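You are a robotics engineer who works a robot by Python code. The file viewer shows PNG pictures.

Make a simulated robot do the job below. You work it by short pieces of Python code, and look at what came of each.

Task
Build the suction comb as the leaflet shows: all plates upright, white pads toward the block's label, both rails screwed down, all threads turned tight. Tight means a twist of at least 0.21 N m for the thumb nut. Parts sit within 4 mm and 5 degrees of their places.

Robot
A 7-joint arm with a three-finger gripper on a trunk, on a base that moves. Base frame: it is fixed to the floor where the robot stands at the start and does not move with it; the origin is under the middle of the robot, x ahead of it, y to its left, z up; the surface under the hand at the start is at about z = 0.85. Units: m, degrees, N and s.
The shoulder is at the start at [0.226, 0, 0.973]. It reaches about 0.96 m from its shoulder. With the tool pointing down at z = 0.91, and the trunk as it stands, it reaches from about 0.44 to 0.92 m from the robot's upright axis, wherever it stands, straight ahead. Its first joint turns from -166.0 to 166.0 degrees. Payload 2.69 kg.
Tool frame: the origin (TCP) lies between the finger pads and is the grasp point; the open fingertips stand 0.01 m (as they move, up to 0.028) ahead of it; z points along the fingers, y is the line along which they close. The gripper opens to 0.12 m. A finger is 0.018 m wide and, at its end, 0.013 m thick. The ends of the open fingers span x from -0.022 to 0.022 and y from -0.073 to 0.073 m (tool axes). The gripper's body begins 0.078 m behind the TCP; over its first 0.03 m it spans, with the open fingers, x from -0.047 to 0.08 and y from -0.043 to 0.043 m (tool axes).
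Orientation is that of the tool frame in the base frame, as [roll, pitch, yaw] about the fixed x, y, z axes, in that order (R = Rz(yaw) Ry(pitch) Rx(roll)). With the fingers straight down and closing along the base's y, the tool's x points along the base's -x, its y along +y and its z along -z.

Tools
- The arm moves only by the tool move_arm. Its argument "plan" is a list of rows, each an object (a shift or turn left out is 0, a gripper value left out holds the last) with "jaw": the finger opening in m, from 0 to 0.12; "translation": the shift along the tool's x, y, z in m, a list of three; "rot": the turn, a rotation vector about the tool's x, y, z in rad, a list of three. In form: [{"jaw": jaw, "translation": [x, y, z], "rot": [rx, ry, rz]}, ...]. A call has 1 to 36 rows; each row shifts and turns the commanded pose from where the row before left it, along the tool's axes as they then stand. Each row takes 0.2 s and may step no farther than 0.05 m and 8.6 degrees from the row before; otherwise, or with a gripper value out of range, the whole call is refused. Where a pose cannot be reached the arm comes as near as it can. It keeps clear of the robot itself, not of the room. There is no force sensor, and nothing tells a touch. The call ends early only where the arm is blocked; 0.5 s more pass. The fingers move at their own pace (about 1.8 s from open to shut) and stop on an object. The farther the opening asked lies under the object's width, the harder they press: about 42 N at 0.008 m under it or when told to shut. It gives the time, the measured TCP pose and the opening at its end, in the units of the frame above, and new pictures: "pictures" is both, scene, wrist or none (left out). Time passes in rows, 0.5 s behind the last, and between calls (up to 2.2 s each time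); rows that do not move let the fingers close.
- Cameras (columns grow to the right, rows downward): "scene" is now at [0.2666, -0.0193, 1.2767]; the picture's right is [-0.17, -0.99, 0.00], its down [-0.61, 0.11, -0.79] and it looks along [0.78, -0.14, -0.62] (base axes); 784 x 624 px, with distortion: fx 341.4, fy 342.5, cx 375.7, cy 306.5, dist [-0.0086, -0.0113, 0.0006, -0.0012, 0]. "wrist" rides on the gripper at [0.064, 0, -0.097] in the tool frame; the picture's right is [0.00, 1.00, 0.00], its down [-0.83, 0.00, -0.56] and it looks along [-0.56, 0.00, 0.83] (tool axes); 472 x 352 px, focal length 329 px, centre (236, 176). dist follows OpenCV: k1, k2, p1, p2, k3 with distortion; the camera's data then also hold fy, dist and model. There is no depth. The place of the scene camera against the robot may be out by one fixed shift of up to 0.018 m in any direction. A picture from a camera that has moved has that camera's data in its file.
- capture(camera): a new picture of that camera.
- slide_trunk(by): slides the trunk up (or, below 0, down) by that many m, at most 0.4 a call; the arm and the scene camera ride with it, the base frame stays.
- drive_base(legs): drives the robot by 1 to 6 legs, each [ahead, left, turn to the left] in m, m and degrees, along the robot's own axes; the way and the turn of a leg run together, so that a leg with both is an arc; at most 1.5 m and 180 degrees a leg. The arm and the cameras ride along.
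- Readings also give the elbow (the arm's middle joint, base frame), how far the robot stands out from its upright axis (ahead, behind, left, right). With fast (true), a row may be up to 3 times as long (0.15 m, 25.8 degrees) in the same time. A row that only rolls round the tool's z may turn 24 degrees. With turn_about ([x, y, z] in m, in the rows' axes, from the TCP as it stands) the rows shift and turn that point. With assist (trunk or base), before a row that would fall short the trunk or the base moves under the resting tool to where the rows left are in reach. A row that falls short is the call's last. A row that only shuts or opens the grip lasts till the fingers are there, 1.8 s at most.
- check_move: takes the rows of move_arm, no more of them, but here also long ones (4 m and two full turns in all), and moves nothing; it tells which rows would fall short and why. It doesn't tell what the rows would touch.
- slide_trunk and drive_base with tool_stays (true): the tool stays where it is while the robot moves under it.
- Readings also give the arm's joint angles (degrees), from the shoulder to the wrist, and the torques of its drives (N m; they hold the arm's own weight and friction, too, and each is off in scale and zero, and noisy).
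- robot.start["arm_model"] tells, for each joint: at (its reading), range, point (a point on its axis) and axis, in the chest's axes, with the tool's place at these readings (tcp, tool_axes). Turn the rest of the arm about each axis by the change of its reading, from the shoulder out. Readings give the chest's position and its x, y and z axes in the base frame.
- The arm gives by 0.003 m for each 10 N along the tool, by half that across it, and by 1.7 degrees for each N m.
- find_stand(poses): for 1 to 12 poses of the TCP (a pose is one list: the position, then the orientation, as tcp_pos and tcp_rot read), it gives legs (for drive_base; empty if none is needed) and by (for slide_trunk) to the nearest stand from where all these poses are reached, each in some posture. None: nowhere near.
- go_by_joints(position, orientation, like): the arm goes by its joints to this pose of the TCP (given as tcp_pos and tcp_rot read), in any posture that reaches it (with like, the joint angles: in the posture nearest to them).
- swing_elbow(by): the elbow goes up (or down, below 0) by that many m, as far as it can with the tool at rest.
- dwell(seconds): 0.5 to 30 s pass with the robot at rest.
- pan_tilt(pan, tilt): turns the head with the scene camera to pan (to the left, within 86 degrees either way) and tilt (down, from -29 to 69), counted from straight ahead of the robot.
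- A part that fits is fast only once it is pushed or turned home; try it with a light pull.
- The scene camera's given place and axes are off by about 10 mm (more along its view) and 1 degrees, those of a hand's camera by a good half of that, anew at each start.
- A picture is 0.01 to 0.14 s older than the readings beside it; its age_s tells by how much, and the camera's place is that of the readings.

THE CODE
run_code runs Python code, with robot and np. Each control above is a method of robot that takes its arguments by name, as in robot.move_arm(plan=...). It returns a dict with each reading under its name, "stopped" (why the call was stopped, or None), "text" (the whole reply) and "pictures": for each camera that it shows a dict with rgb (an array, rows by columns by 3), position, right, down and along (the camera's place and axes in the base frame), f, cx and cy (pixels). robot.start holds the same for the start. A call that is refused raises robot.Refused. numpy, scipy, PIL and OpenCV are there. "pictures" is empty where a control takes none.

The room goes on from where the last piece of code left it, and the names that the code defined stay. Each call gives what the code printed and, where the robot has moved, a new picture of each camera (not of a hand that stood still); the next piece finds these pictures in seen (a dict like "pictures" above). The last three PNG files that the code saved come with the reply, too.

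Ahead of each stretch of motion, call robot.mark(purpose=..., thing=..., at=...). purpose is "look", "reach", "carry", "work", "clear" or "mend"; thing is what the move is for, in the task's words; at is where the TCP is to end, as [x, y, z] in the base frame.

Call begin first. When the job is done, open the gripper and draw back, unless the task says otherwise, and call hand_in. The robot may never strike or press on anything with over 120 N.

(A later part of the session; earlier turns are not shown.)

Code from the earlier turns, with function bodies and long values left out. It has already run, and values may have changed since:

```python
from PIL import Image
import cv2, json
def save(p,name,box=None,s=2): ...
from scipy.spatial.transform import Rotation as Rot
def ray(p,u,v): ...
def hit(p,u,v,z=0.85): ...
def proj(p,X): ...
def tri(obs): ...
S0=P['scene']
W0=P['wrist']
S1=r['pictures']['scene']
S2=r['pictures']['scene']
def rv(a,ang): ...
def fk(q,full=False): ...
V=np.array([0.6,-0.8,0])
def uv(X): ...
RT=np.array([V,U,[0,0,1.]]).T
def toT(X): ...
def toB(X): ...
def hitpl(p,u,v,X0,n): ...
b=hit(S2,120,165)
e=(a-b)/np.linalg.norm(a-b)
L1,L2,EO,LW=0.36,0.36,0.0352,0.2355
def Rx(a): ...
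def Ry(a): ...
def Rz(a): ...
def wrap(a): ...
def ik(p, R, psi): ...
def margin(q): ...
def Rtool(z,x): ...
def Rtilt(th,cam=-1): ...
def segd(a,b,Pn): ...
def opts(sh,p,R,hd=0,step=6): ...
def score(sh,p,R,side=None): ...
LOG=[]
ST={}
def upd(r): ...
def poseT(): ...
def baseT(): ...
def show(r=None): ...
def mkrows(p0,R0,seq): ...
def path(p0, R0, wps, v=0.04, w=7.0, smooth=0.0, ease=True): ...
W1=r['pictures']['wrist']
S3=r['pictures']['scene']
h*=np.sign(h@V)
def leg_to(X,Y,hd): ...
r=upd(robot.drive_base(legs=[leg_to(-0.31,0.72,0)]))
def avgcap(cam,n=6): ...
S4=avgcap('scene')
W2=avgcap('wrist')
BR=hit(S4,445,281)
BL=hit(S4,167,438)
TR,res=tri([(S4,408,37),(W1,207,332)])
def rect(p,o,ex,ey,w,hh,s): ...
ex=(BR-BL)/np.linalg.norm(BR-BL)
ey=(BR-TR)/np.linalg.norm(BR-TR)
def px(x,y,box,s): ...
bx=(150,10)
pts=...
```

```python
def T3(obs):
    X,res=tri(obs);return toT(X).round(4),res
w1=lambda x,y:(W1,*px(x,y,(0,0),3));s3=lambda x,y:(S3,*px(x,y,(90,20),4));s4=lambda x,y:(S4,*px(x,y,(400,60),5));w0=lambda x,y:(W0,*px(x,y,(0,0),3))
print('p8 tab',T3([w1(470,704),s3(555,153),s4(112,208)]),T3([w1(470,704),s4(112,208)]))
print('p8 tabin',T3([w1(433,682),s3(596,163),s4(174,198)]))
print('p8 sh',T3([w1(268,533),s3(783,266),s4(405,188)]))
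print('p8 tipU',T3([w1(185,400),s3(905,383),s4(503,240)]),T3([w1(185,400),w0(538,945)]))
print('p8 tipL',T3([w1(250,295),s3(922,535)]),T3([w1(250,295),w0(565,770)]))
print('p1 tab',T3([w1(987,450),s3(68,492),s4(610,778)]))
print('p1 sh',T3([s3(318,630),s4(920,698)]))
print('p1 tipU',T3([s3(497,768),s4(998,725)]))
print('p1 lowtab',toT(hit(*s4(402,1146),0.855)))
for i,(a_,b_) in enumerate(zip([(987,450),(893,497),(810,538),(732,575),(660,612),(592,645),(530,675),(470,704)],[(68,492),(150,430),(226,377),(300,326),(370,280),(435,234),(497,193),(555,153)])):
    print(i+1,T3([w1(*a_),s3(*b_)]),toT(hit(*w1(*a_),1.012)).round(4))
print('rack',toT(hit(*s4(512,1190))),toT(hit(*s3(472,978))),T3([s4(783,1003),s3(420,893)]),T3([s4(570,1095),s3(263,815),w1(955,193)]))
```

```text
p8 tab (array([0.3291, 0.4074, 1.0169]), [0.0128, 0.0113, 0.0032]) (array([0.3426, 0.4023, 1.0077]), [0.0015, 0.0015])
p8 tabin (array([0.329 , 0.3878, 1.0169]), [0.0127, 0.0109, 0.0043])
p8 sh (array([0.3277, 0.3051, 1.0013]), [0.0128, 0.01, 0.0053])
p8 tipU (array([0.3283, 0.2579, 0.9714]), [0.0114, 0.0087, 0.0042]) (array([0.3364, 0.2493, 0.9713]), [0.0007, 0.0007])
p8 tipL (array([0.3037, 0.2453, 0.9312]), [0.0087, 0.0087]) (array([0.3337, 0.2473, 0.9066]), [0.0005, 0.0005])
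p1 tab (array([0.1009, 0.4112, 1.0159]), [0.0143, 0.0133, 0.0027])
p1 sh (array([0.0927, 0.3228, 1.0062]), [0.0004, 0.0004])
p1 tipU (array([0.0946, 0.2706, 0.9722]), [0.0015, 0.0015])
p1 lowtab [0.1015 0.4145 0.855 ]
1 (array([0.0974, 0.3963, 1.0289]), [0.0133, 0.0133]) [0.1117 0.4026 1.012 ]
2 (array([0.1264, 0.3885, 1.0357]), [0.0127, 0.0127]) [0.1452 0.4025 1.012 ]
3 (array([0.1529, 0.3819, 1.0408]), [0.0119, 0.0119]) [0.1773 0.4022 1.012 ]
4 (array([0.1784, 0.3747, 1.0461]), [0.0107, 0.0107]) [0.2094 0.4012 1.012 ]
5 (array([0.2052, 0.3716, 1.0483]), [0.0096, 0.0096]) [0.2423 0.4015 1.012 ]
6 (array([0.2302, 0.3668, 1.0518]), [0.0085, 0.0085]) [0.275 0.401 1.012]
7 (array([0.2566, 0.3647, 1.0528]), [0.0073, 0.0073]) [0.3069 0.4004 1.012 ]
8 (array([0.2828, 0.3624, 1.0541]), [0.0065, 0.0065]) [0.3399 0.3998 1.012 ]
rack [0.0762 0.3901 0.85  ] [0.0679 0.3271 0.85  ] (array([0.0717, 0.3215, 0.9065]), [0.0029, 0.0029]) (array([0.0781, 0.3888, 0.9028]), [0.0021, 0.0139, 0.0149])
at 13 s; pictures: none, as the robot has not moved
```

```python
obs=[]
for s in np.linspace(0,1,22):
    for t in np.linspace(0,1,10):
        obs.append([0.145-0.05*s+0.155*t,0.45+0.44*s+0.015*t,0.85+0.268*t])
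for X in np.linspace(0.11,0.338,8):
    obs+= [[X,0.40,1.012],[X,0.30,0.995],[X,0.35,0.995]]
obs=np.array(obs)
def opts(sh,p,R,hd=0,step=4,rad=0.06):
    res=[];H=Rz(np.radians(hd))
    for ps in np.arange(-180,180,step):
        for q,E in ik(H.T@(p-sh),H.T@R,np.radians(ps)):
            m=margin(q)
            if m<0: continue
            Ew=sh+H@E;W=p-LW*R[:,2]
            c=min(segd(sh,Ew,obs),segd(Ew,W,obs),Ew[2]-0.85 if Ew[0]>-0.05 else 1)-rad
            res.append((int(ps),m,c,q,Ew))
    return res
def sc2(sh,p,R,side):
    o=[x for x in opts(sh,p,R) if x[0]*side>=0]
    if not o: return '   none     '
    b=max(o,key=lambda x:min(x[1],x[2]*200));return '%4d m%2d c%3d'%(b[0],b[1],b[2]*1000)
def grasp_lh(th):
    # TCP in plate coords (l,h), th tool angle from vertical in the rack
    return np.interp(th,[30,45,60,75,90],[0.046,0.036,0.026,0.012,0.0]),np.interp(th,[30,45,60,75,90],[0.128,0.14,0.147,0.15,0.153])
for side in (-1,1):
 for Xs in (-0.02,-0.06):
  for Ys in (0.4,0.45,0.5,0.55,0.6):
    for th in (60,70,80):
        sh=np.array([Xs,Ys,1.036]);l,hh=grasp_lh(th)
        ps=[(np.array([0.11,0.402-hh,0.935+l]),Rtilt(th)),(np.array([0.338,0.402-hh,0.935+l]),Rtilt(th)),(np.array([0.386,0.737+l,0.86+hh]),Rtilt(th-90)),(np.array([0.555,0.737+l,0.86+hh]),Rtilt(th-90)),(np.array([0.555,0.737+l,0.89+hh]),Rtilt(th-90))]
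        print(side,Xs,Ys,th,' | '.join(sc2(sh,p,R,side) for p,R in ps))
```

```text
-1 -0.02 0.4 60 -100 m15 c 72 |  -92 m29 c 72 |  -52 m 0 c 36 |    none      |    none     
-1 -0.02 0.4 70 -100 m14 c 72 |  -92 m28 c 72 |  -64 m 4 c 25 |    none      |    none     
-1 -0.02 0.4 80  -96 m14 c 72 |  -80 m29 c 72 |  -68 m 4 c 24 |   -8 m 0 c-18 |    none     
-1 -0.02 0.45 60  -80 m16 c 81 |  -72 m17 c 74 |  -56 m 0 c 38 |    none      |    none     
-1 -0.02 0.45 70  -72 m16 c 81 |  -72 m21 c 72 |  -68 m 4 c 18 |  -32 m 1 c -9 |    none     
-1 -0.02 0.45 80  -64 m14 c 81 |  -80 m21 c 71 |  -72 m 6 c 20 |  -48 m 3 c 15 |  -48 m 3 c 18
-1 -0.02 0.5 60  -72 m13 c105 |  -68 m16 c 75 |  -60 m 1 c 34 |  -32 m 2 c -4 |  -32 m 0 c -9
-1 -0.02 0.5 70  -64 m11 c105 |  -60 m15 c 71 |  -68 m 4 c 24 |  -44 m 2 c 16 |  -48 m 3 c 15
-1 -0.02 0.5 80  -52 m 8 c102 |  -76 m13 c 66 |  -72 m 5 c 25 |  -56 m 3 c 18 |  -60 m 3 c 18
-1 -0.02 0.55 60  -64 m 9 c131 |  -64 m13 c 73 |    none      |  -44 m 2 c 11 |  -48 m 2 c 11
-1 -0.02 0.55 70  -52 m 6 c125 |  -56 m 9 c 64 |  -68 m 3 c 31 |  -56 m 3 c 13 |  -60 m 3 c 13
-1 -0.02 0.55 80  -40 m 1 c116 |  -68 m 4 c 53 |  -72 m 5 c 33 |  -60 m 3 c 20 |  -64 m 3 c 20
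-1 -0.02 0.6 60  -52 m 5 c148 |  -48 m 6 c 66 |  -64 m 1 c 37 |  -52 m 2 c 13 |  -56 m 1 c 13
-1 -0.02 0.6 70  -36 m 0 c133 |    none      |  -72 m 4 c 25 |  -60 m 3 c 14 |  -64 m 4 c 14
-1 -0.02 0.6 80    none      |    none      |  -72 m 5 c 42 |  -64 m 4 c 19 |  -68 m 4 c 19
-1 -0.06 0.4 60  -92 m21 c111 |  -80 m23 c110 |  -44 m 1 c 32 |    none      |    none     
-1 -0.06 0.4 70  -84 m23 c111 |  -76 m24 c107 |  -64 m 3 c 28 |    none      |    none     
-1 -0.06 0.4 80  -76 m22 c111 |  -68 m22 c104 |  -68 m 5 c 33 |    none      |    none     
-1 -0.06 0.45 60  -80 m19 c118 |  -80 m23 c107 |  -52 m 0 c 39 |    none      |    none     
-1 -0.06 0.45 70  -72 m19 c118 |  -72 m22 c104 |  -64 m 4 c 37 |    none      |    none     
-1 -0.06 0.45 80  -64 m16 c118 |  -64 m21 c 97 |  -72 m 7 c 28 |    none      |    none     
-1 -0.06 0.5 60  -72 m15 c138 |  -72 m19 c101 |  -60 m 0 c 36 |    none      |    none     
-1 -0.06 0.5 70  -64 m13 c138 |  -64 m16 c 96 |  -68 m 4 c 33 |    none      |    none     
-1 -0.06 0.5 80  -56 m10 c136 |  -68 m12 c 82 |  -72 m 6 c 33 |  -40 m 4 c 18 |  -36 m 4 c 15
-1 -0.06 0.55 60  -64 m11 c159 |  -60 m12 c 91 |  -60 m 1 c 43 |  -32 m 1 c-20 |    none     
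-1 -0.06 0.55 70  -56 m 7 c154 |  -60 m 7 c 79 |  -68 m 4 c 38 |  -40 m 4 c 17 |  -36 m 3 c 20
-1 -0.06 0.55 80  -48 m 3 c147 |  -68 m 3 c 55 |  -72 m 6 c 38 |  -56 m 5 c 21 |  -60 m 5 c 21
-1 -0.06 0.6 60  -56 m 6 c165 |  -48 m 3 c 69 |  -64 m 0 c 39 |  -40 m 4 c 16 |  -40 m 3 c 19
-1 -0.06 0.6 70  -36 m 1 c153 |    none      |  -72 m 4 c 31 |  -52 m 4 c 23 |  -56 m 4 c 23
-1 -0.06 0.6 80    none      |    none      |  -76 m 8 c 30 |  -60 m 4 c 26 |  -64 m 4 c 26
1 -0.02 0.4 60   56 m 0 c 32 |    none      |   60 m 5 c 28 |    none      |    none     
1 -0.02 0.4 70    none      |    none      |   72 m 8 c 36 |    none      |    none     
1 -0.02 0.4 80    none      |    none      |   76 m 9 c 44 |   24 m 0 c-18 |    none     
1 -0.02 0.45 60    none      |    none      |   64 m 5 c 30 |    none      |    none     
1 -0.02 0.45 70    none      |    none      |   72 m 7 c 39 |   32 m 1 c -4 |    none     
1 -0.02 0.45 80    none      |    none      |   76 m 9 c 45 |   52 m 4 c 25 |   56 m 5 c 27
1 -0.02 0.5 60    none      |    none      |   68 m 6 c 29 |   32 m 2 c  3 |   32 m 1 c -4
1 -0.02 0.5 70    none      |    none      |   72 m 7 c 41 |   52 m 5 c 22 |   56 m 5 c 25
1 -0.02 0.5 80    none      |    none      |   76 m 8 c 46 |   64 m 6 c 25 |   68 m 6 c 29
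1 -0.02 0.55 60    none      |    none      |   68 m 5 c 31 |   48 m 4 c 21 |   52 m 4 c 26
1 -0.02 0.55 70    none      |    none      |   76 m 9 c 36 |   60 m 5 c 25 |   64 m 5 c 31
1 -0.02 0.55 80    none      |    none      |   76 m 8 c 46 |   64 m 5 c 32 |   72 m 7 c 29
1 -0.02 0.6 60    none      |    none      |   72 m 7 c 27 |   56 m 4 c 24 |   64 m 6 c 23
1 -0.02 0.6 70    none      |    none      |   76 m 9 c 37 |   64 m 5 c 26 |   68 m 5 c 31
1 -0.02 0.6 80    none      |    none      |   76 m 8 c 46 |   68 m 6 c 28 |   72 m 6 c 32
1 -0.06 0.4 60    none      |    none      |   56 m 6 c 24 |    none      |    none     
1 -0.06 0.4 70    none      |    none      |   68 m 7 c 36 |    none      |    none     
1 -0.06 0.4 80    none      |    none      |   76 m10 c 42 |    none      |    none     
1 -0.06 0.45 60    none      |    none      |   64 m 6 c 26 |    none      |    none     
1 -0.06 0.45 70    none      |    none      |   72 m 8 c 36 |    none      |    none     
1 -0.06 0.45 80    none      |    none      |   76 m 9 c 44 |    none      |    none     
1 -0.06 0.5 60    none      |    none      |   68 m 7 c 26 |    none      |    none     
1 -0.06 0.5 70    none      |    none      |   72 m 7 c 39 |    none      |    none     
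1 -0.06 0.5 80    none      |    none      |   76 m 9 c 45 |   40 m 4 c 22 |   36 m 4 c 19
1 -0.06 0.55 60    none      |    none      |   68 m 6 c 29 |   32 m 1 c-18 |    none     
1 -0.06 0.55 70    none      |    none      |   72 m 7 c 40 |   40 m 4 c 21 |   40 m 4 c 22
1 -0.06 0.55 80    none      |    none      |   76 m 8 c 45 |   56 m 5 c 27 |   64 m 6 c 26
1 -0.06 0.6 60    none      |    none      |   68 m 5 c 31 |   40 m 4 c 18 |   44 m 4 c 20
1 -0.06 0.6 70    none      |    none      |   76 m 9 c 35 |   56 m 5 c 22 |   60 m 5 c 27
1 -0.06 0.6 80    none      |    none      |   76 m 8 c 45 |   60 m 4 c 30 |   68 m 6 c 28
at 13 s; pictures: none, as the robot has not moved
```

```python
def grasp_lh(th):
    return np.interp(th,[0,15,30,45,60,75,90],[0.05,0.048,0.046,0.036,0.026,0.012,0.0]),np.interp(th,[0,15,30,45,60,75,90],[0.11,0.12,0.128,0.14,0.147,0.15,0.153])
side=1
for th in (0,15,30,45,60):
 for Xs in (-0.06,-0.14):
  for Ys in (-0.05,0.05,0.15,0.3,0.45,0.6,0.7,0.8,0.9):
        sh=np.array([Xs,Ys,1.036]);l,hh=grasp_lh(th)
        ps=[(np.array([0.11,0.402-hh,0.935+l]),Rtilt(th)),(np.array([0.338,0.402-hh,0.935+l]),Rtilt(th)),(np.array([0.386,0.737+l,0.86+hh]),Rtilt(th-90)),(np.array([0.555,0.737+l,0.86+hh]),Rtilt(th-90)),(np.array([0.555,0.737+l,0.89+hh]),Rtilt(th-90))]
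        print(th,Xs,Ys,' | '.join(sc2(sh,p,R,side) for p,R in ps))
```

```text
0 -0.06 -0.05   84 m16 c162 |   84 m15 c117 |    none      |    none      |    none     
0 -0.06 0.05   80 m13 c163 |   84 m16 c104 |    none      |    none      |    none     
0 -0.06 0.15   68 m 2 c165 |   84 m16 c 89 |    none      |    none      |    none     
0 -0.06 0.3    none      |   76 m 9 c 57 |    none      |    none      |    none     
0 -0.06 0.45   68 m 4 c 87 |   72 m 6 c 39 |    none      |    none      |    none     
0 -0.06 0.6   72 m 6 c 34 |   68 m 4 c 37 |   76 m18 c 20 |    none      |    none     
0 -0.06 0.7   72 m 6 c 31 |   68 m 6 c 23 |   84 m34 c 79 |   80 m18 c-30 |   68 m17 c-23
0 -0.06 0.8   72 m 8 c 37 |   60 m 6 c 30 |   80 m30 c121 |   68 m28 c 44 |   72 m27 c 50
0 -0.06 0.9   76 m12 c 63 |    none      |   80 m30 c140 |   76 m31 c100 |   68 m24 c104
0 -0.14 -0.05   84 m16 c161 |   84 m14 c116 |    none      |    none      |    none     
0 -0.14 0.05   84 m16 c161 |   84 m15 c107 |    none      |    none      |    none     
0 -0.14 0.15   80 m12 c159 |   84 m15 c 97 |    none      |    none      |    none     
0 -0.14 0.3   72 m 6 c152 |   80 m13 c 63 |    none      |    none      |    none     
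0 -0.14 0.45   80 m13 c 99 |   76 m10 c 41 |    none      |    none      |    none     
0 -0.14 0.6   76 m 9 c 60 |   72 m 8 c 34 |   68 m11 c -5 |    none      |    none     
0 -0.14 0.7   76 m10 c 56 |   68 m 8 c 34 |   96 m29 c 63 |    none      |    none     
0 -0.14 0.8   80 m13 c 64 |   44 m12 c 47 |   84 m34 c109 |    none      |    none     
0 -0.14 0.9   80 m14 c116 |    none      |   76 m28 c137 |   84 m32 c 60 |   80 m32 c 67
15 -0.06 -0.05   84 m16 c166 |   80 m13 c127 |    none      |    none      |    none     
15 -0.06 0.05   68 m 4 c169 |   80 m12 c114 |    none      |    none      |    none     
15 -0.06 0.15    none      |   76 m10 c 98 |    none      |    none      |    none     
15 -0.06 0.3    none      |   76 m10 c 53 |    none      |    none      |    none     
15 -0.06 0.45   72 m 7 c 42 |   72 m 7 c 30 |    none      |    none      |    none     
15 -0.06 0.6   72 m 7 c 31 |   68 m 6 c 26 |   88 m21 c 19 |    none      |    none     
15 -0.06 0.7   72 m 8 c 33 |   64 m 7 c 25 |   96 m34 c 71 |   76 m22 c-13 |   76 m21 c-11
15 -0.06 0.8   68 m 8 c 68 |    none      |   92 m35 c105 |   64 m20 c 56 |   68 m20 c 60
15 -0.06 0.9   36 m 4 c107 |    none      |   88 m31 c123 |   72 m23 c108 |   76 m23 c110
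15 -0.14 -0.05   84 m14 c164 |   80 m14 c126 |    none      |    none      |    none     
15 -0.14 0.05   80 m13 c162 |   80 m12 c119 |    none      |    none      |    none     
15 -0.14 0.15   72 m 7 c162 |   76 m10 c115 |    none      |    none      |    none     
15 -0.14 0.3   72 m 7 c141 |   76 m 9 c 79 |    none      |    none      |    none     
15 -0.14 0.45   76 m 9 c 83 |   72 m 8 c 50 |    none      |    none      |    none     
15 -0.14 0.6   76 m 8 c 58 |   68 m 8 c 42 |   84 m15 c  0 |    none      |    none     
15 -0.14 0.7   72 m 8 c 81 |   56 m 8 c 60 |   92 m31 c 57 |    none      |    none     
15 -0.14 0.8   68 m 7 c122 |    none      |   96 m37 c 96 |    none      |    none     
15 -0.14 0.9    none      |    none      |   92 m35 c118 |   80 m30 c 70 |   84 m29 c 70
30 -0.06 -0.05   68 m 5 c178 |   76 m12 c130 |    none      |    none      |    none     
30 -0.06 0.05    none      |   72 m 8 c124 |    none      |    none      |    none     
30 -0.06 0.15    none      |   68 m 5 c 98 |    none      |    none      |    none     
30 -0.06 0.3    none      |   68 m 3 c 57 |    none      |    none      |    none     
30 -0.06 0.45   68 m 5 c 49 |   64 m 3 c 41 |    none      |    none      |    none     
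30 -0.06 0.6   68 m 3 c 42 |   56 m 2 c 43 |  100 m18 c  7 |    none      |    none     
30 -0.06 0.7   60 m 3 c 80 |   36 m 3 c 66 |  112 m26 c 51 |   88 m22 c -8 |   32 m 3 c -1
30 -0.06 0.8   36 m 1 c127 |    none      |  108 m39 c 77 |   68 m17 c 61 |   72 m17 c 62
30 -0.06 0.9    none      |    none      |  104 m34 c 92 |   80 m22 c106 |   84 m23 c105
30 -0.14 -0.05   76 m12 c173 |   76 m13 c130 |    none      |    none      |    none     
30 -0.14 0.05   72 m 6 c165 |   72 m 9 c131 |    none      |    none      |    none     
30 -0.14 0.15   68 m 3 c154 |   68 m 6 c127 |    none      |    none      |    none     
30 -0.14 0.3   68 m 3 c117 |   68 m 3 c 87 |    none      |    none      |    none     
30 -0.14 0.45   68 m 3 c 97 |   60 m 3 c 80 |    none      |    none      |    none     
30 -0.14 0.6   64 m 3 c102 |   48 m 3 c 87 |   76 m19 c -7 |    none      |    none     
30 -0.14 0.7   56 m 2 c131 |    none      |  108 m25 c 37 |    none      |    none     
30 -0.14 0.8    none      |    none      |  112 m34 c 69 |   84 m 5 c-44 |    none     
30 -0.14 0.9    none      |    none      |  108 m41 c 85 |  100 m30 c 60 |   96 m28 c 51
45 -0.06 -0.05    none      |   68 m 8 c138 |    none      |    none      |    none     
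45 -0.06 0.05    none      |   64 m 4 c127 |    none      |    none      |    none     
45 -0.06 0.15    none      |   60 m 1 c 98 |    none      |    none      |    none     
45 -0.06 0.3   60 m 0 c 72 |    none      |    none      |    none      |    none     
45 -0.06 0.45   60 m 0 c 58 |    none      |   36 m 2 c  5 |    none      |    none     
45 -0.06 0.6    none      |    none      |   56 m 1 c 11 |   32 m 1 c-26 |   32 m 0 c-30
45 -0.06 0.7    none      |    none      |   64 m 5 c 25 |   40 m 2 c 17 |   48 m 4 c 19
45 -0.06 0.8    none      |    none      |   72 m10 c 47 |   84 m20 c 49 |   68 m10 c 50
45 -0.06 0.9    none      |    none      |   76 m13 c 67 |   84 m20 c 94 |   84 m18 c 94
45 -0.14 -0.05   72 m 5 c174 |   68 m 9 c138 |    none      |    none      |    none     
45 -0.14 0.05   64 m 0 c160 |   64 m 6 c134 |    none      |    none      |    none     
45 -0.14 0.15   60 m 0 c145 |   60 m 3 c125 |    none      |    none      |    none     
45 -0.14 0.3    none      |   56 m 1 c 99 |    none      |    none      |    none     
45 -0.14 0.45    none      |   48 m 0 c 89 |    none      |    none      |    none     
45 -0.14 0.6    none      |    none      |   48 m 1 c  5 |    none      |    none     
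45 -0.14 0.7    none      |    none      |   60 m 5 c 17 |    none      |    none     
45 -0.14 0.8    none      |    none      |   68 m 9 c 37 |   36 m 4 c-42 |    none     
45 -0.14 0.9    none      |    none      |   72 m11 c 56 |  108 m23 c 21 |   64 m15 c  8
60 -0.06 -0.05    none      |   60 m 5 c145 |    none      |    none      |    none     
60 -0.06 0.05    none      |   56 m 0 c132 |    none      |    none      |    none     
60 -0.06 0.15    none      |    none      |    none      |    none      |    none     
60 -0.06 0.3    none      |    none      |    none      |    none      |    none     
60 -0.06 0.45    none      |    none      |   64 m 6 c 26 |    none      |    none     
60 -0.06 0.6    none      |    none      |   68 m 5 c 31 |   40 m 4 c 18 |   44 m 4 c 20
60 -0.06 0.7    none      |    none      |   72 m 7 c 31 |   56 m 4 c 24 |   60 m 4 c 29
60 -0.06 0.8    none      |    none      |   76 m10 c 42 |   68 m 8 c 37 |   72 m 9 c 39
60 -0.06 0.9    none      |    none      |   80 m13 c 59 |   80 m15 c 75 |   84 m15 c 70
60 -0.14 -0.05   60 m 0 c178 |   60 m 7 c145 |    none      |    none      |    none     
60 -0.14 0.05    none      |   56 m 2 c137 |    none      |    none      |    none     
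60 -0.14 0.15    none      |    none      |    none      |    none      |    none     
60 -0.14 0.3    none      |    none      |    none      |    none      |    none     
60 -0.14 0.45    none      |    none      |   40 m 5 c 23 |    none      |    none     
60 -0.14 0.6    none      |    none      |   64 m 5 c 29 |    none      |    none     
60 -0.14 0.7    none      |    none      |   68 m 6 c 29 |    none      |    none     
60 -0.14 0.8    none      |    none      |   72 m 8 c 35 |   12 m 0 c-17 |    none     
60 -0.14 0.9    none      |    none      |   76 m11 c 47 |   32 m 1 c -7 |    none
at 13 s; pictures: none, as the robot has not moved
```

```python
def rectT(p,o,ex,ey,w,hh,s): return rect(p,toB(o),RT@np.array(ex,float),RT@np.array(ey,float),w,hh,s)
ims=[rectT(S4,[0.098,0.44,1.03],[0,-1,0],[0,0,-1],0.2,0.19,3500),rectT(S1,[0.098,0.44,1.03],[0,-1,0],[0,0,-1],0.2,0.19,3500)]
ims2=[rectT(W1,[0.336,0.42,1.03],[0,-1,0],[0,0,-1],0.2,0.19,3500),rectT(W0,[0.336,0.42,1.03],[0,-1,0],[0,0,-1],0.2,0.19,3500)]
Image.fromarray(np.vstack([np.hstack(ims),np.hstack(ims2)])).save('a.png')
save(S2,'b.png',(190,0,440,170),6)
save(S1,'c.png',(590,330,784,510),7)
```

```text
at 13 s; pictures: a.png, b.png, c.png
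```

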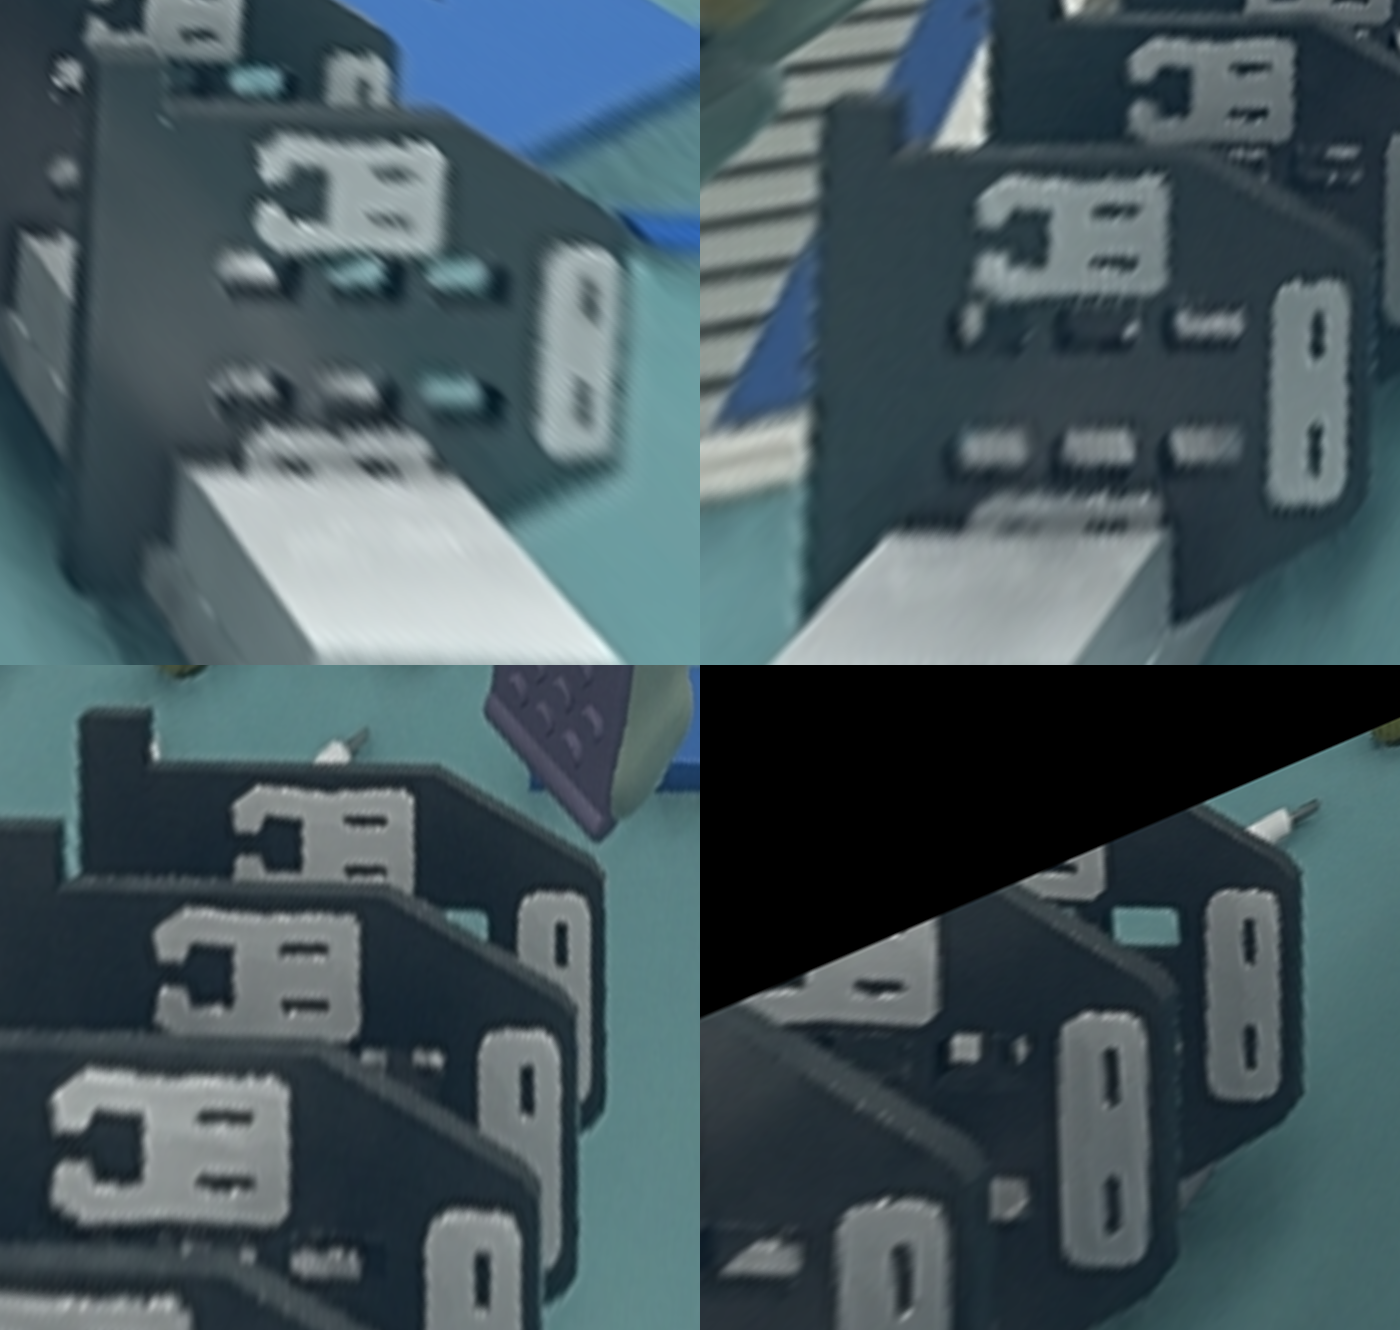

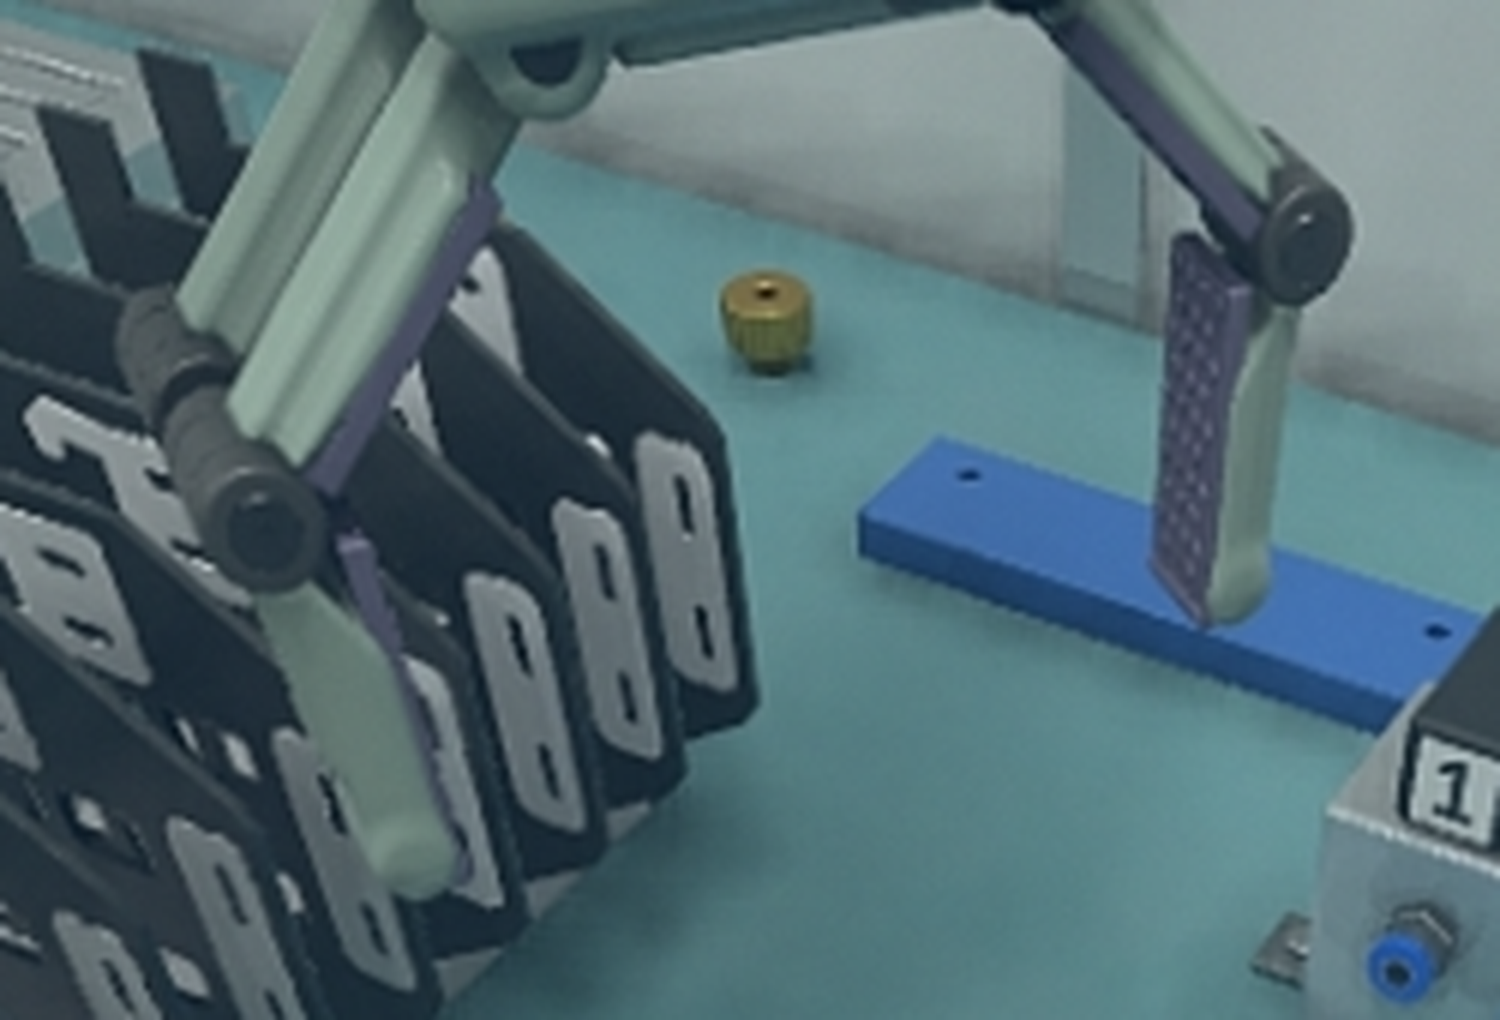

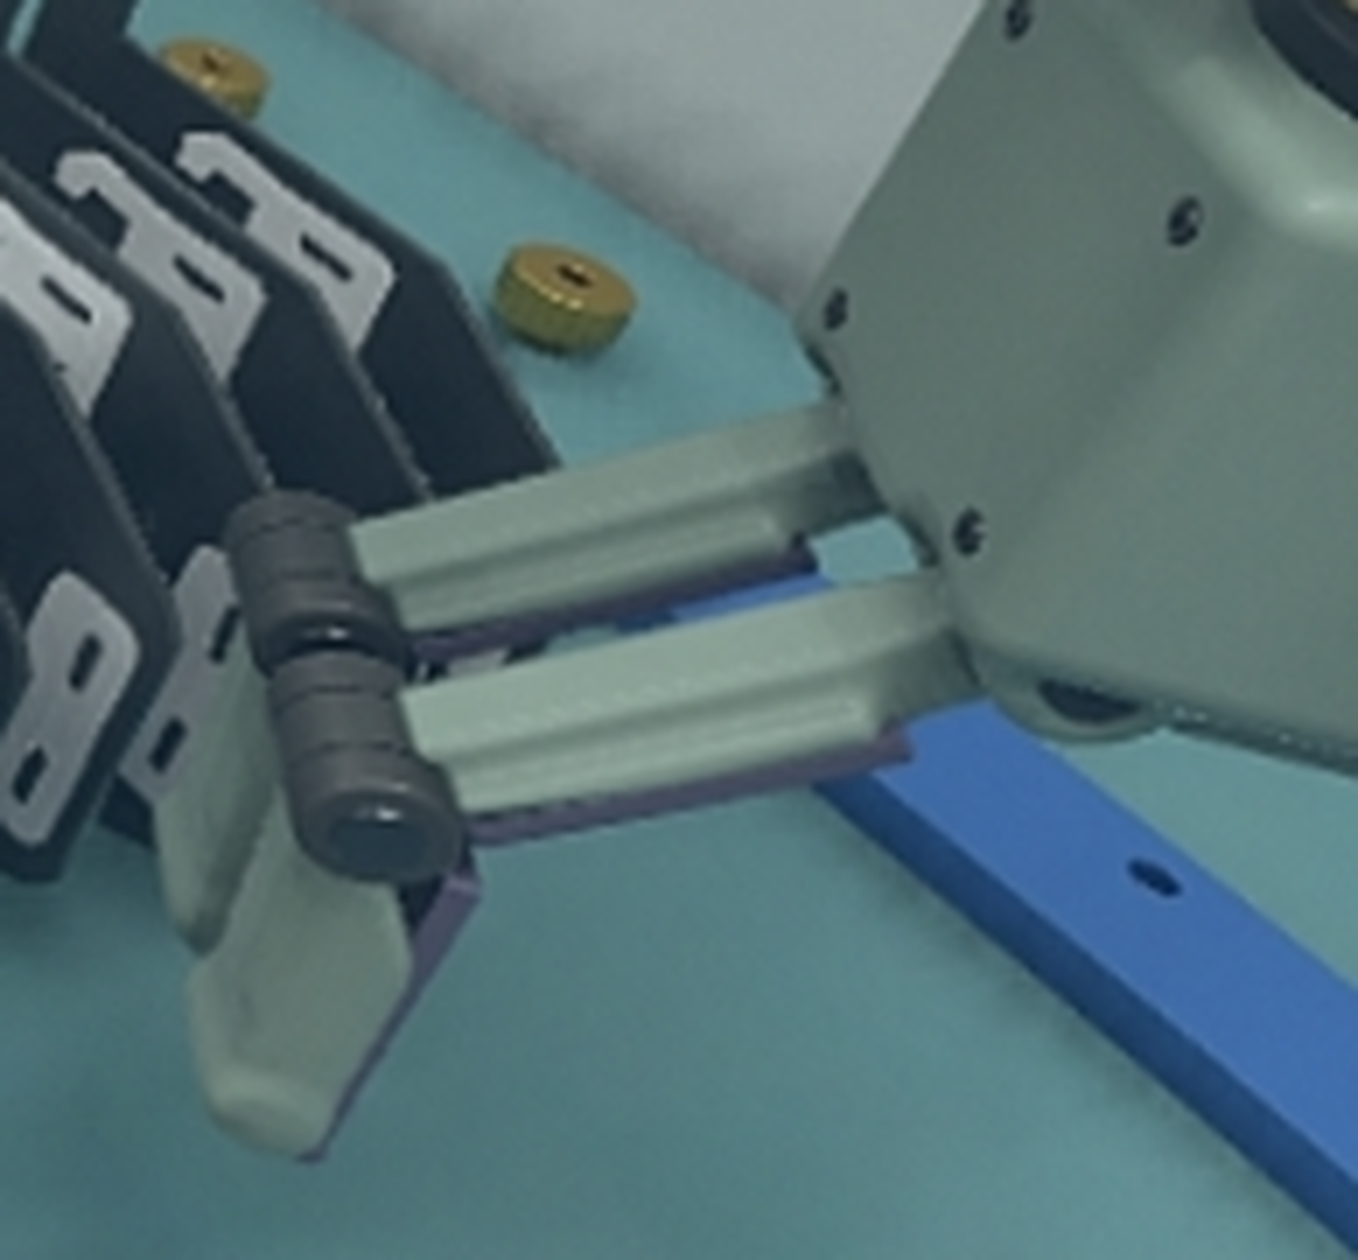

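```python
print([toT(hit(S1,*x,1.117)).round(3) for x in ((461,161),(517,177),(440,193))])
robot.mark(purpose="look", thing="room left of the block", at=[float(x) for x in ST['p']])
r=upd(robot.pan_tilt(pan=25,tilt=45));S5=r['pictures']['scene'];save(S5,'a.png',None,2)
```

```text
[array([0.508, 1.387, 1.117]), array([0.52 , 1.005, 1.117]), array([0.202, 0.83 , 1.117])]
at 15 s; pictures: scene, wrist, a.png
```

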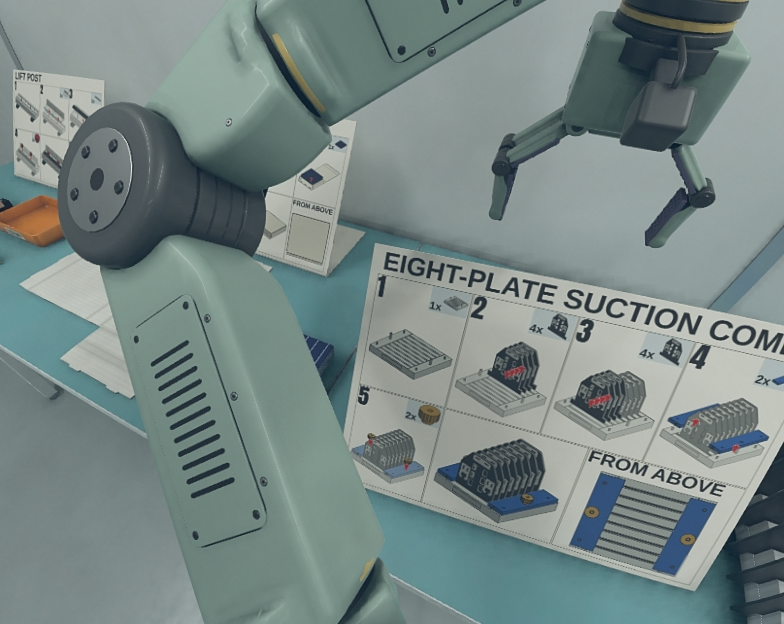

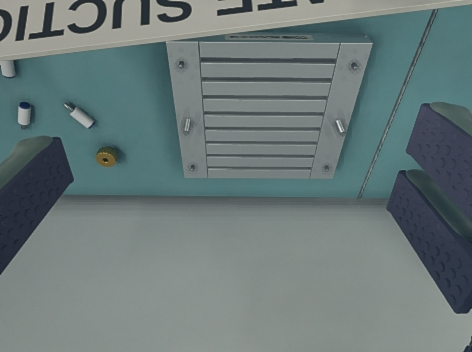

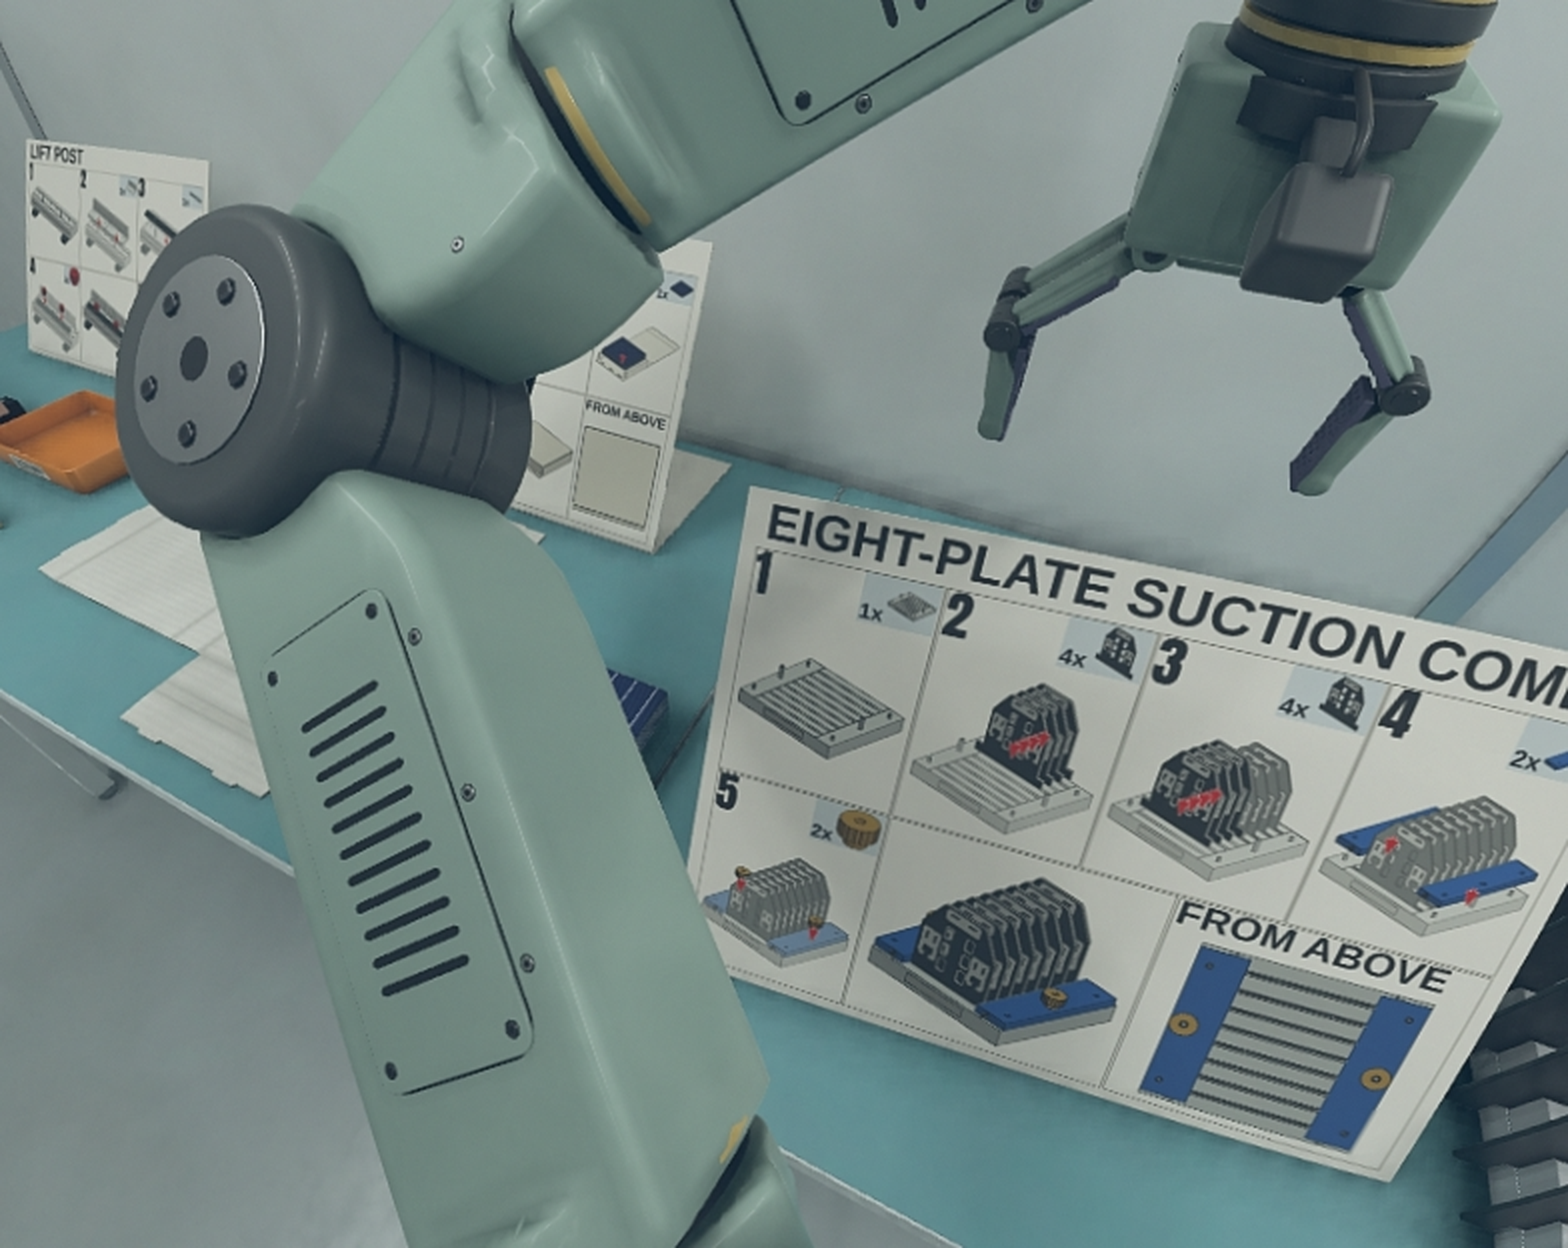

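```python
print('L2 bottom right',toT(hit(S5,327,276)),'bottom',toT(hit(S5,257,254)),'foot back',toT(hit(S5,366,232)))
print('L2 top right',T3([(S5,356,121),(S1,517,177)]))
print('L1 top left',T3([(S5,375,243.5),(S1,440,193)]),toT(hit(S5,375,243.5,1.117)), 'BR',toT(hit(S5,695,591)))
print('cells',toT(hit(S5,333,345,0.87)),toT(hit(S5,333,360,0.85)),'seam',toT(hit(S5,420,244)),toT(hit(S5,340,372)))
print('leaflet top edge in W2',[toT(hit(W2,*x,1.117)).round(4) for x in ((0,60),(430,9))])
```

```text
L2 bottom right [0.4233 1.0833 0.85  ] bottom [0.4239 1.2719 0.85  ] foot back [0.613  1.0816 0.85  ]
L2 top right (array([0.5715, 1.0781, 1.1109]), [0.0076, 0.0076])
L1 top left (array([0.2259, 0.8793, 1.1103]), [0.0053, 0.0053]) [0.2258 0.8772 1.117 ] BR [0.1282 0.4412 0.85  ]
cells [0.2508 0.9677 0.87  ] [0.2358 0.9611 0.85  ] seam [0.6207 0.9405 0.85  ] [0.2195 0.9386 0.85  ]
leaflet top edge in W2 [array([0.2795, 0.5989, 1.117 ]), array([0.2593, 0.7748, 1.117 ])]
at 15 s; pictures: none, as the robot has not moved
```

```python
def chest(r): return np.array(r['chest position']),np.array(r['chest axes']).T
def joints_world(r):
    c,A=chest(r);p,R,pts,axs=fk(np.array(r['joint angles']),True);return c+pts@A.T,axs@A.T,c+A@p,A@R
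def disc(p,r,j,cen,rim):
    pts,axs,_,_=joints_world(r);o,d=ray(p,*cen)
    t=np.linalg.lstsq(np.stack([axs[j],-d],1),o-pts[j],rcond=None)[0];C=o+d*t[1]
    print('offset along axis',t[0].round(3),'miss',np.linalg.norm(pts[j]+axs[j]*t[0]-C).round(3),'rim',[np.linalg.norm(hitpl(p,*x,C,axs[j])-C).round(3) for x in rim])
disc(S0,robot.start,5,(507,33),[(443,40),(559,25),(500,103),(470,35)])
disc(S1,robot.start,3,(297,311),[(259,335),(320,266),(290,375),(270,320)])
disc(S5,LOG[-1],3,(96,180),[(58,190),(120,103),(115,268),(66,185)])
save(S0,'a.png',(380,0,620,340),4)
for r_ in LOG[:5]:
    _,_,p,R=joints_world(r_);print(p-r_['tcp_pos'],np.degrees(Rot.from_matrix(R@Rot.from_euler('xyz',r_['tcp_rot'],degrees=True).as_matrix().T).as_rotvec()))
```

```text
offset along axis -0.034 miss 0.004 rim [np.float64(0.039), np.float64(0.033), np.float64(0.036), np.float64(0.023)]
offset along axis -0.057 miss 0.016 rim [np.float64(0.043), np.float64(0.042), np.float64(0.054), np.float64(0.031)]
offset along axis -0.068 miss 0.012 rim [np.float64(0.041), np.float64(0.045), np.float64(0.056), np.float64(0.032)]
[ 0.0004 -0.     -0.0007] [-0.0407  0.1084 -0.024 ]
[ 0.0001 -0.0012 -0.0021] [ 0.1207  0.1373 -0.0618]
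[ 0.0012  0.0001 -0.0002] [ 0.007  -0.1142 -0.0029]
[0.0014 0.0008 0.0005] [0.0681 0.0439 0.1172]
[0.0013 0.0008 0.0005] [0.0676 0.0628 0.1172]
at 15 s; pictures: a.png
```

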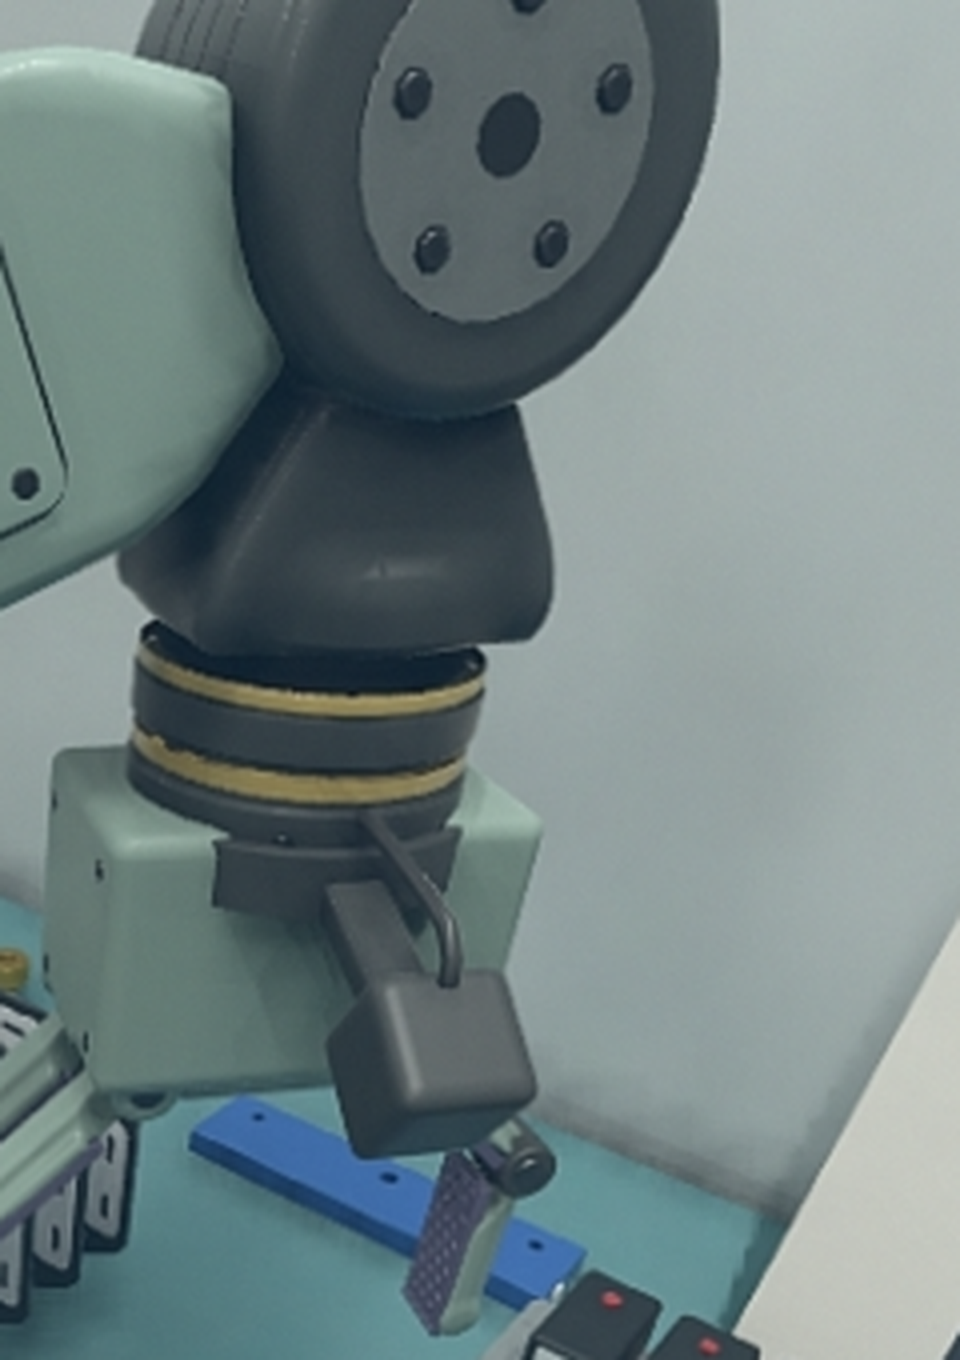

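```python
print('vac leaflet',toT(hit(S3,700,281)).round(3),toT(hit(S0,565,333)).round(3),toT(hit(S0,642,187,1.13)).round(3),'table end',toT(hit(S3,748,400)).round(3),toT(hit(S3,752,235)).round(3))
def grid(a,b,c,n=20,m=10): return [np.array(a)+s*(np.array(b)-a)+t*(np.array(c)-a) for s in np.linspace(0,1,n) for t in np.linspace(0,1,m)]
LEAF1=np.array(grid([0.145,0.445,0.85],[0.095,0.88,0.85],[0.298,0.46,1.12],30,16))
LEAF2=np.array(grid([0.435,1.065,0.85],[0.435,1.47,0.85],[0.585,1.065,1.12],20,16))
LEAF3=np.array(grid([0.46,0.08,0.85],[0.46,-0.42,0.85],[0.63,0.08,1.16]))
RACKP=np.array([[X,y,z] for X in np.linspace(0.11,0.338,8) for y,z in ((0.39,1.017),(0.3,1.002),(0.35,1.002),(0.25,0.973))])
obs=np.vstack([LEAF1,LEAF2,LEAF3,RACKP])
def armclear(q,base,ob=None,cz=1.036):
    ob=obs if ob is None else ob
    H=Rz(np.radians(base[2]));c=np.array([base[0],base[1],cz])+H@[0.1245,0,0]
    p,R,pts,axs=fk(q,True);pts=c+pts@H.T;axs=axs@H.T
    S,E,W=pts[1],pts[3],pts[5]
    return np.array([segd(S,E,ob)-0.052,segd(E-0.025*axs[3],E+0.025*axs[3],ob)-0.056,segd(E,W,ob)-0.05,segd(W,W+0.06*(H@R[:,2]),ob)-0.055]),E
def window(base,p,R,step=2,ob=None):
    H=Rz(np.radians(base[2]));sh=np.array([base[0],base[1],1.036])+H@[0.2245,0,0];out=[]
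    for ps in np.arange(20,170,step):
        for q,E in ik(H.T@(p-sh),H.T@R,np.radians(ps))[:1]:
            q=q.copy()
            if margin(q[:].clip(-999,999)*[1,1,1,1,1,1,0])>=0: out.append((ps,q))
    return out
TH=38
for dx in (0.35,0.42,0.48,0.54,0.6):
    row=[]
    for dy in (-0.4,-0.2,0,0.1,0.2,0.3,0.4,0.5):
        p=np.array([0.338,0.268,0.995]);base=[0.338-dx-0.2245,0.268-dy,0]
        w_=window(base,p,Rtilt(TH));row.append('%3d-%3d'%(w_[0][0],w_[-1][0]) if w_ else '  --   ')
    print(dx,row)
for Xb,Yb in ((-0.32,0.8),(-0.32,0.87),(-0.32,0.95),(-0.32,1.0)):
  for Xs in (0.555,0.47,0.386):
    w_=window([Xb,Yb,0],np.array([Xs,0.79,1.0]),Rtilt(TH-90),10)
    print(Xb,Yb,Xs,[(int(ps),int(armclear(q,[Xb,Yb,0])[0].min()*1000),int(margin(q))) for ps,q in w_])
```

```text
vac leaflet [ 0.411 -0.378  0.85 ] [0.507 0.043 0.85 ] [0.481 0.029 1.13 ] table end [ 0.239 -0.453  0.85 ] [ 0.563 -0.459  0.85 ]
0.35 ['  --   ', '  --   ', ' 62- 62', ' 62- 66', ' 62- 72', ' 62- 82', ' 62- 94', ' 60-110']
0.42 ['  --   ', '  --   ', ' 62- 62', ' 62- 68', ' 62- 74', ' 62- 82', ' 60- 96', ' 56-116']
0.48 ['  --   ', ' 52- 52', ' 60- 64', ' 60- 68', ' 60- 76', ' 60- 86', ' 58- 98', ' 52-128']
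0.54 ['  --   ', ' 42- 52', ' 56- 64', ' 58- 70', ' 58- 78', ' 56- 90', ' 52-108', ' 40-168']
0.6 ['  --   ', ' 30- 48', ' 48- 68', ' 52- 74', ' 52- 84', ' 48- 98', ' 38-168', ' 32-168']
-0.32 0.8 0.555 [(30, 33, 1), (40, 36, 6), (50, 39, 9), (60, 42, 13), (70, 42, 17), (80, 42, 21), (90, 42, 25), (100, 42, 25), (110, 34, 21), (120, 23, 18), (130, 11, 14), (140, -2, 10), (150, -17, 6), (160, -32, 1)]
-0.32 0.8 0.47 [(50, 80, 1), (60, 83, 7), (70, 86, 13), (80, 88, 19), (90, 88, 25), (100, 88, 32), (110, 88, 28), (120, 79, 23), (130, 59, 17), (140, 38, 11), (150, 14, 5)]
-0.32 0.8 0.386 [(60, 76, 3), (70, 78, 11), (80, 79, 18), (90, 80, 26), (100, 81, 33), (110, 81, 32), (120, 80, 26), (130, 79, 19), (140, 67, 12), (150, 39, 5)]
-0.32 0.87 0.555 [(30, 42, 0), (40, 42, 3), (50, 42, 7), (60, 42, 11), (70, 42, 16), (80, 42, 21), (90, 42, 25), (100, 42, 30), (110, 42, 27), (120, 42, 23), (130, 42, 19), (140, 40, 14), (150, 24, 10), (160, 8, 5)]
-0.32 0.87 0.47 [(50, 88, 0), (60, 88, 6), (70, 88, 12), (80, 88, 19), (90, 88, 25), (100, 88, 32), (110, 88, 34), (120, 88, 28), (130, 88, 22), (140, 73, 16), (150, 52, 9), (160, 28, 2)]
-0.32 0.87 0.386 [(60, 87, 2), (70, 87, 10), (80, 87, 18), (90, 87, 26), (100, 87, 33), (110, 87, 38), (120, 87, 31), (130, 87, 24), (140, 87, 17), (150, 72, 9), (160, 44, 1)]
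-0.32 0.95 0.555 [(40, 42, 2), (50, 42, 6), (60, 42, 11), (70, 42, 15), (80, 42, 20), (90, 42, 25), (100, 42, 30), (110, 42, 33), (120, 42, 29), (130, 42, 24), (140, 42, 19), (150, 42, 14), (160, 42, 9)]
-0.32 0.95 0.47 [(60, 89, 5), (70, 88, 12), (80, 88, 19), (90, 88, 26), (100, 88, 32), (110, 88, 39), (120, 88, 33), (130, 88, 27), (140, 89, 20), (150, 89, 13), (160, 75, 6)]
-0.32 0.95 0.386 [(60, 87, 2), (70, 87, 10), (80, 87, 18), (90, 87, 26), (100, 87, 34), (110, 87, 41), (120, 87, 36), (130, 87, 28), (140, 87, 21), (150, 87, 13), (160, 87, 5)]
-0.32 1.0 0.555 [(40, 42, 2), (50, 42, 6), (60, 42, 11), (70, 42, 15), (80, 42, 20), (90, 42, 25), (100, 42, 30), (110, 42, 35), (120, 42, 32), (130, 42, 27), (140, 42, 22), (150, 42, 17), (160, 42, 12)]
-0.32 1.0 0.47 [(60, 89, 5), (70, 89, 12), (80, 88, 19), (90, 88, 26), (100, 88, 32), (110, 88, 39), (120, 88, 36), (130, 89, 29), (140, 89, 22), (150, 89, 16), (160, 89, 9)]
-0.32 1.0 0.386 [(60, 87, 2), (70, 87, 10), (80, 87, 18), (90, 87, 26), (100, 87, 34), (110, 87, 41), (120, 87, 38), (130, 87, 31), (140, 87, 23), (150, 87, 15), (160, 87, 7)]
at 15 s; pictures: none, as the robot has not moved
```

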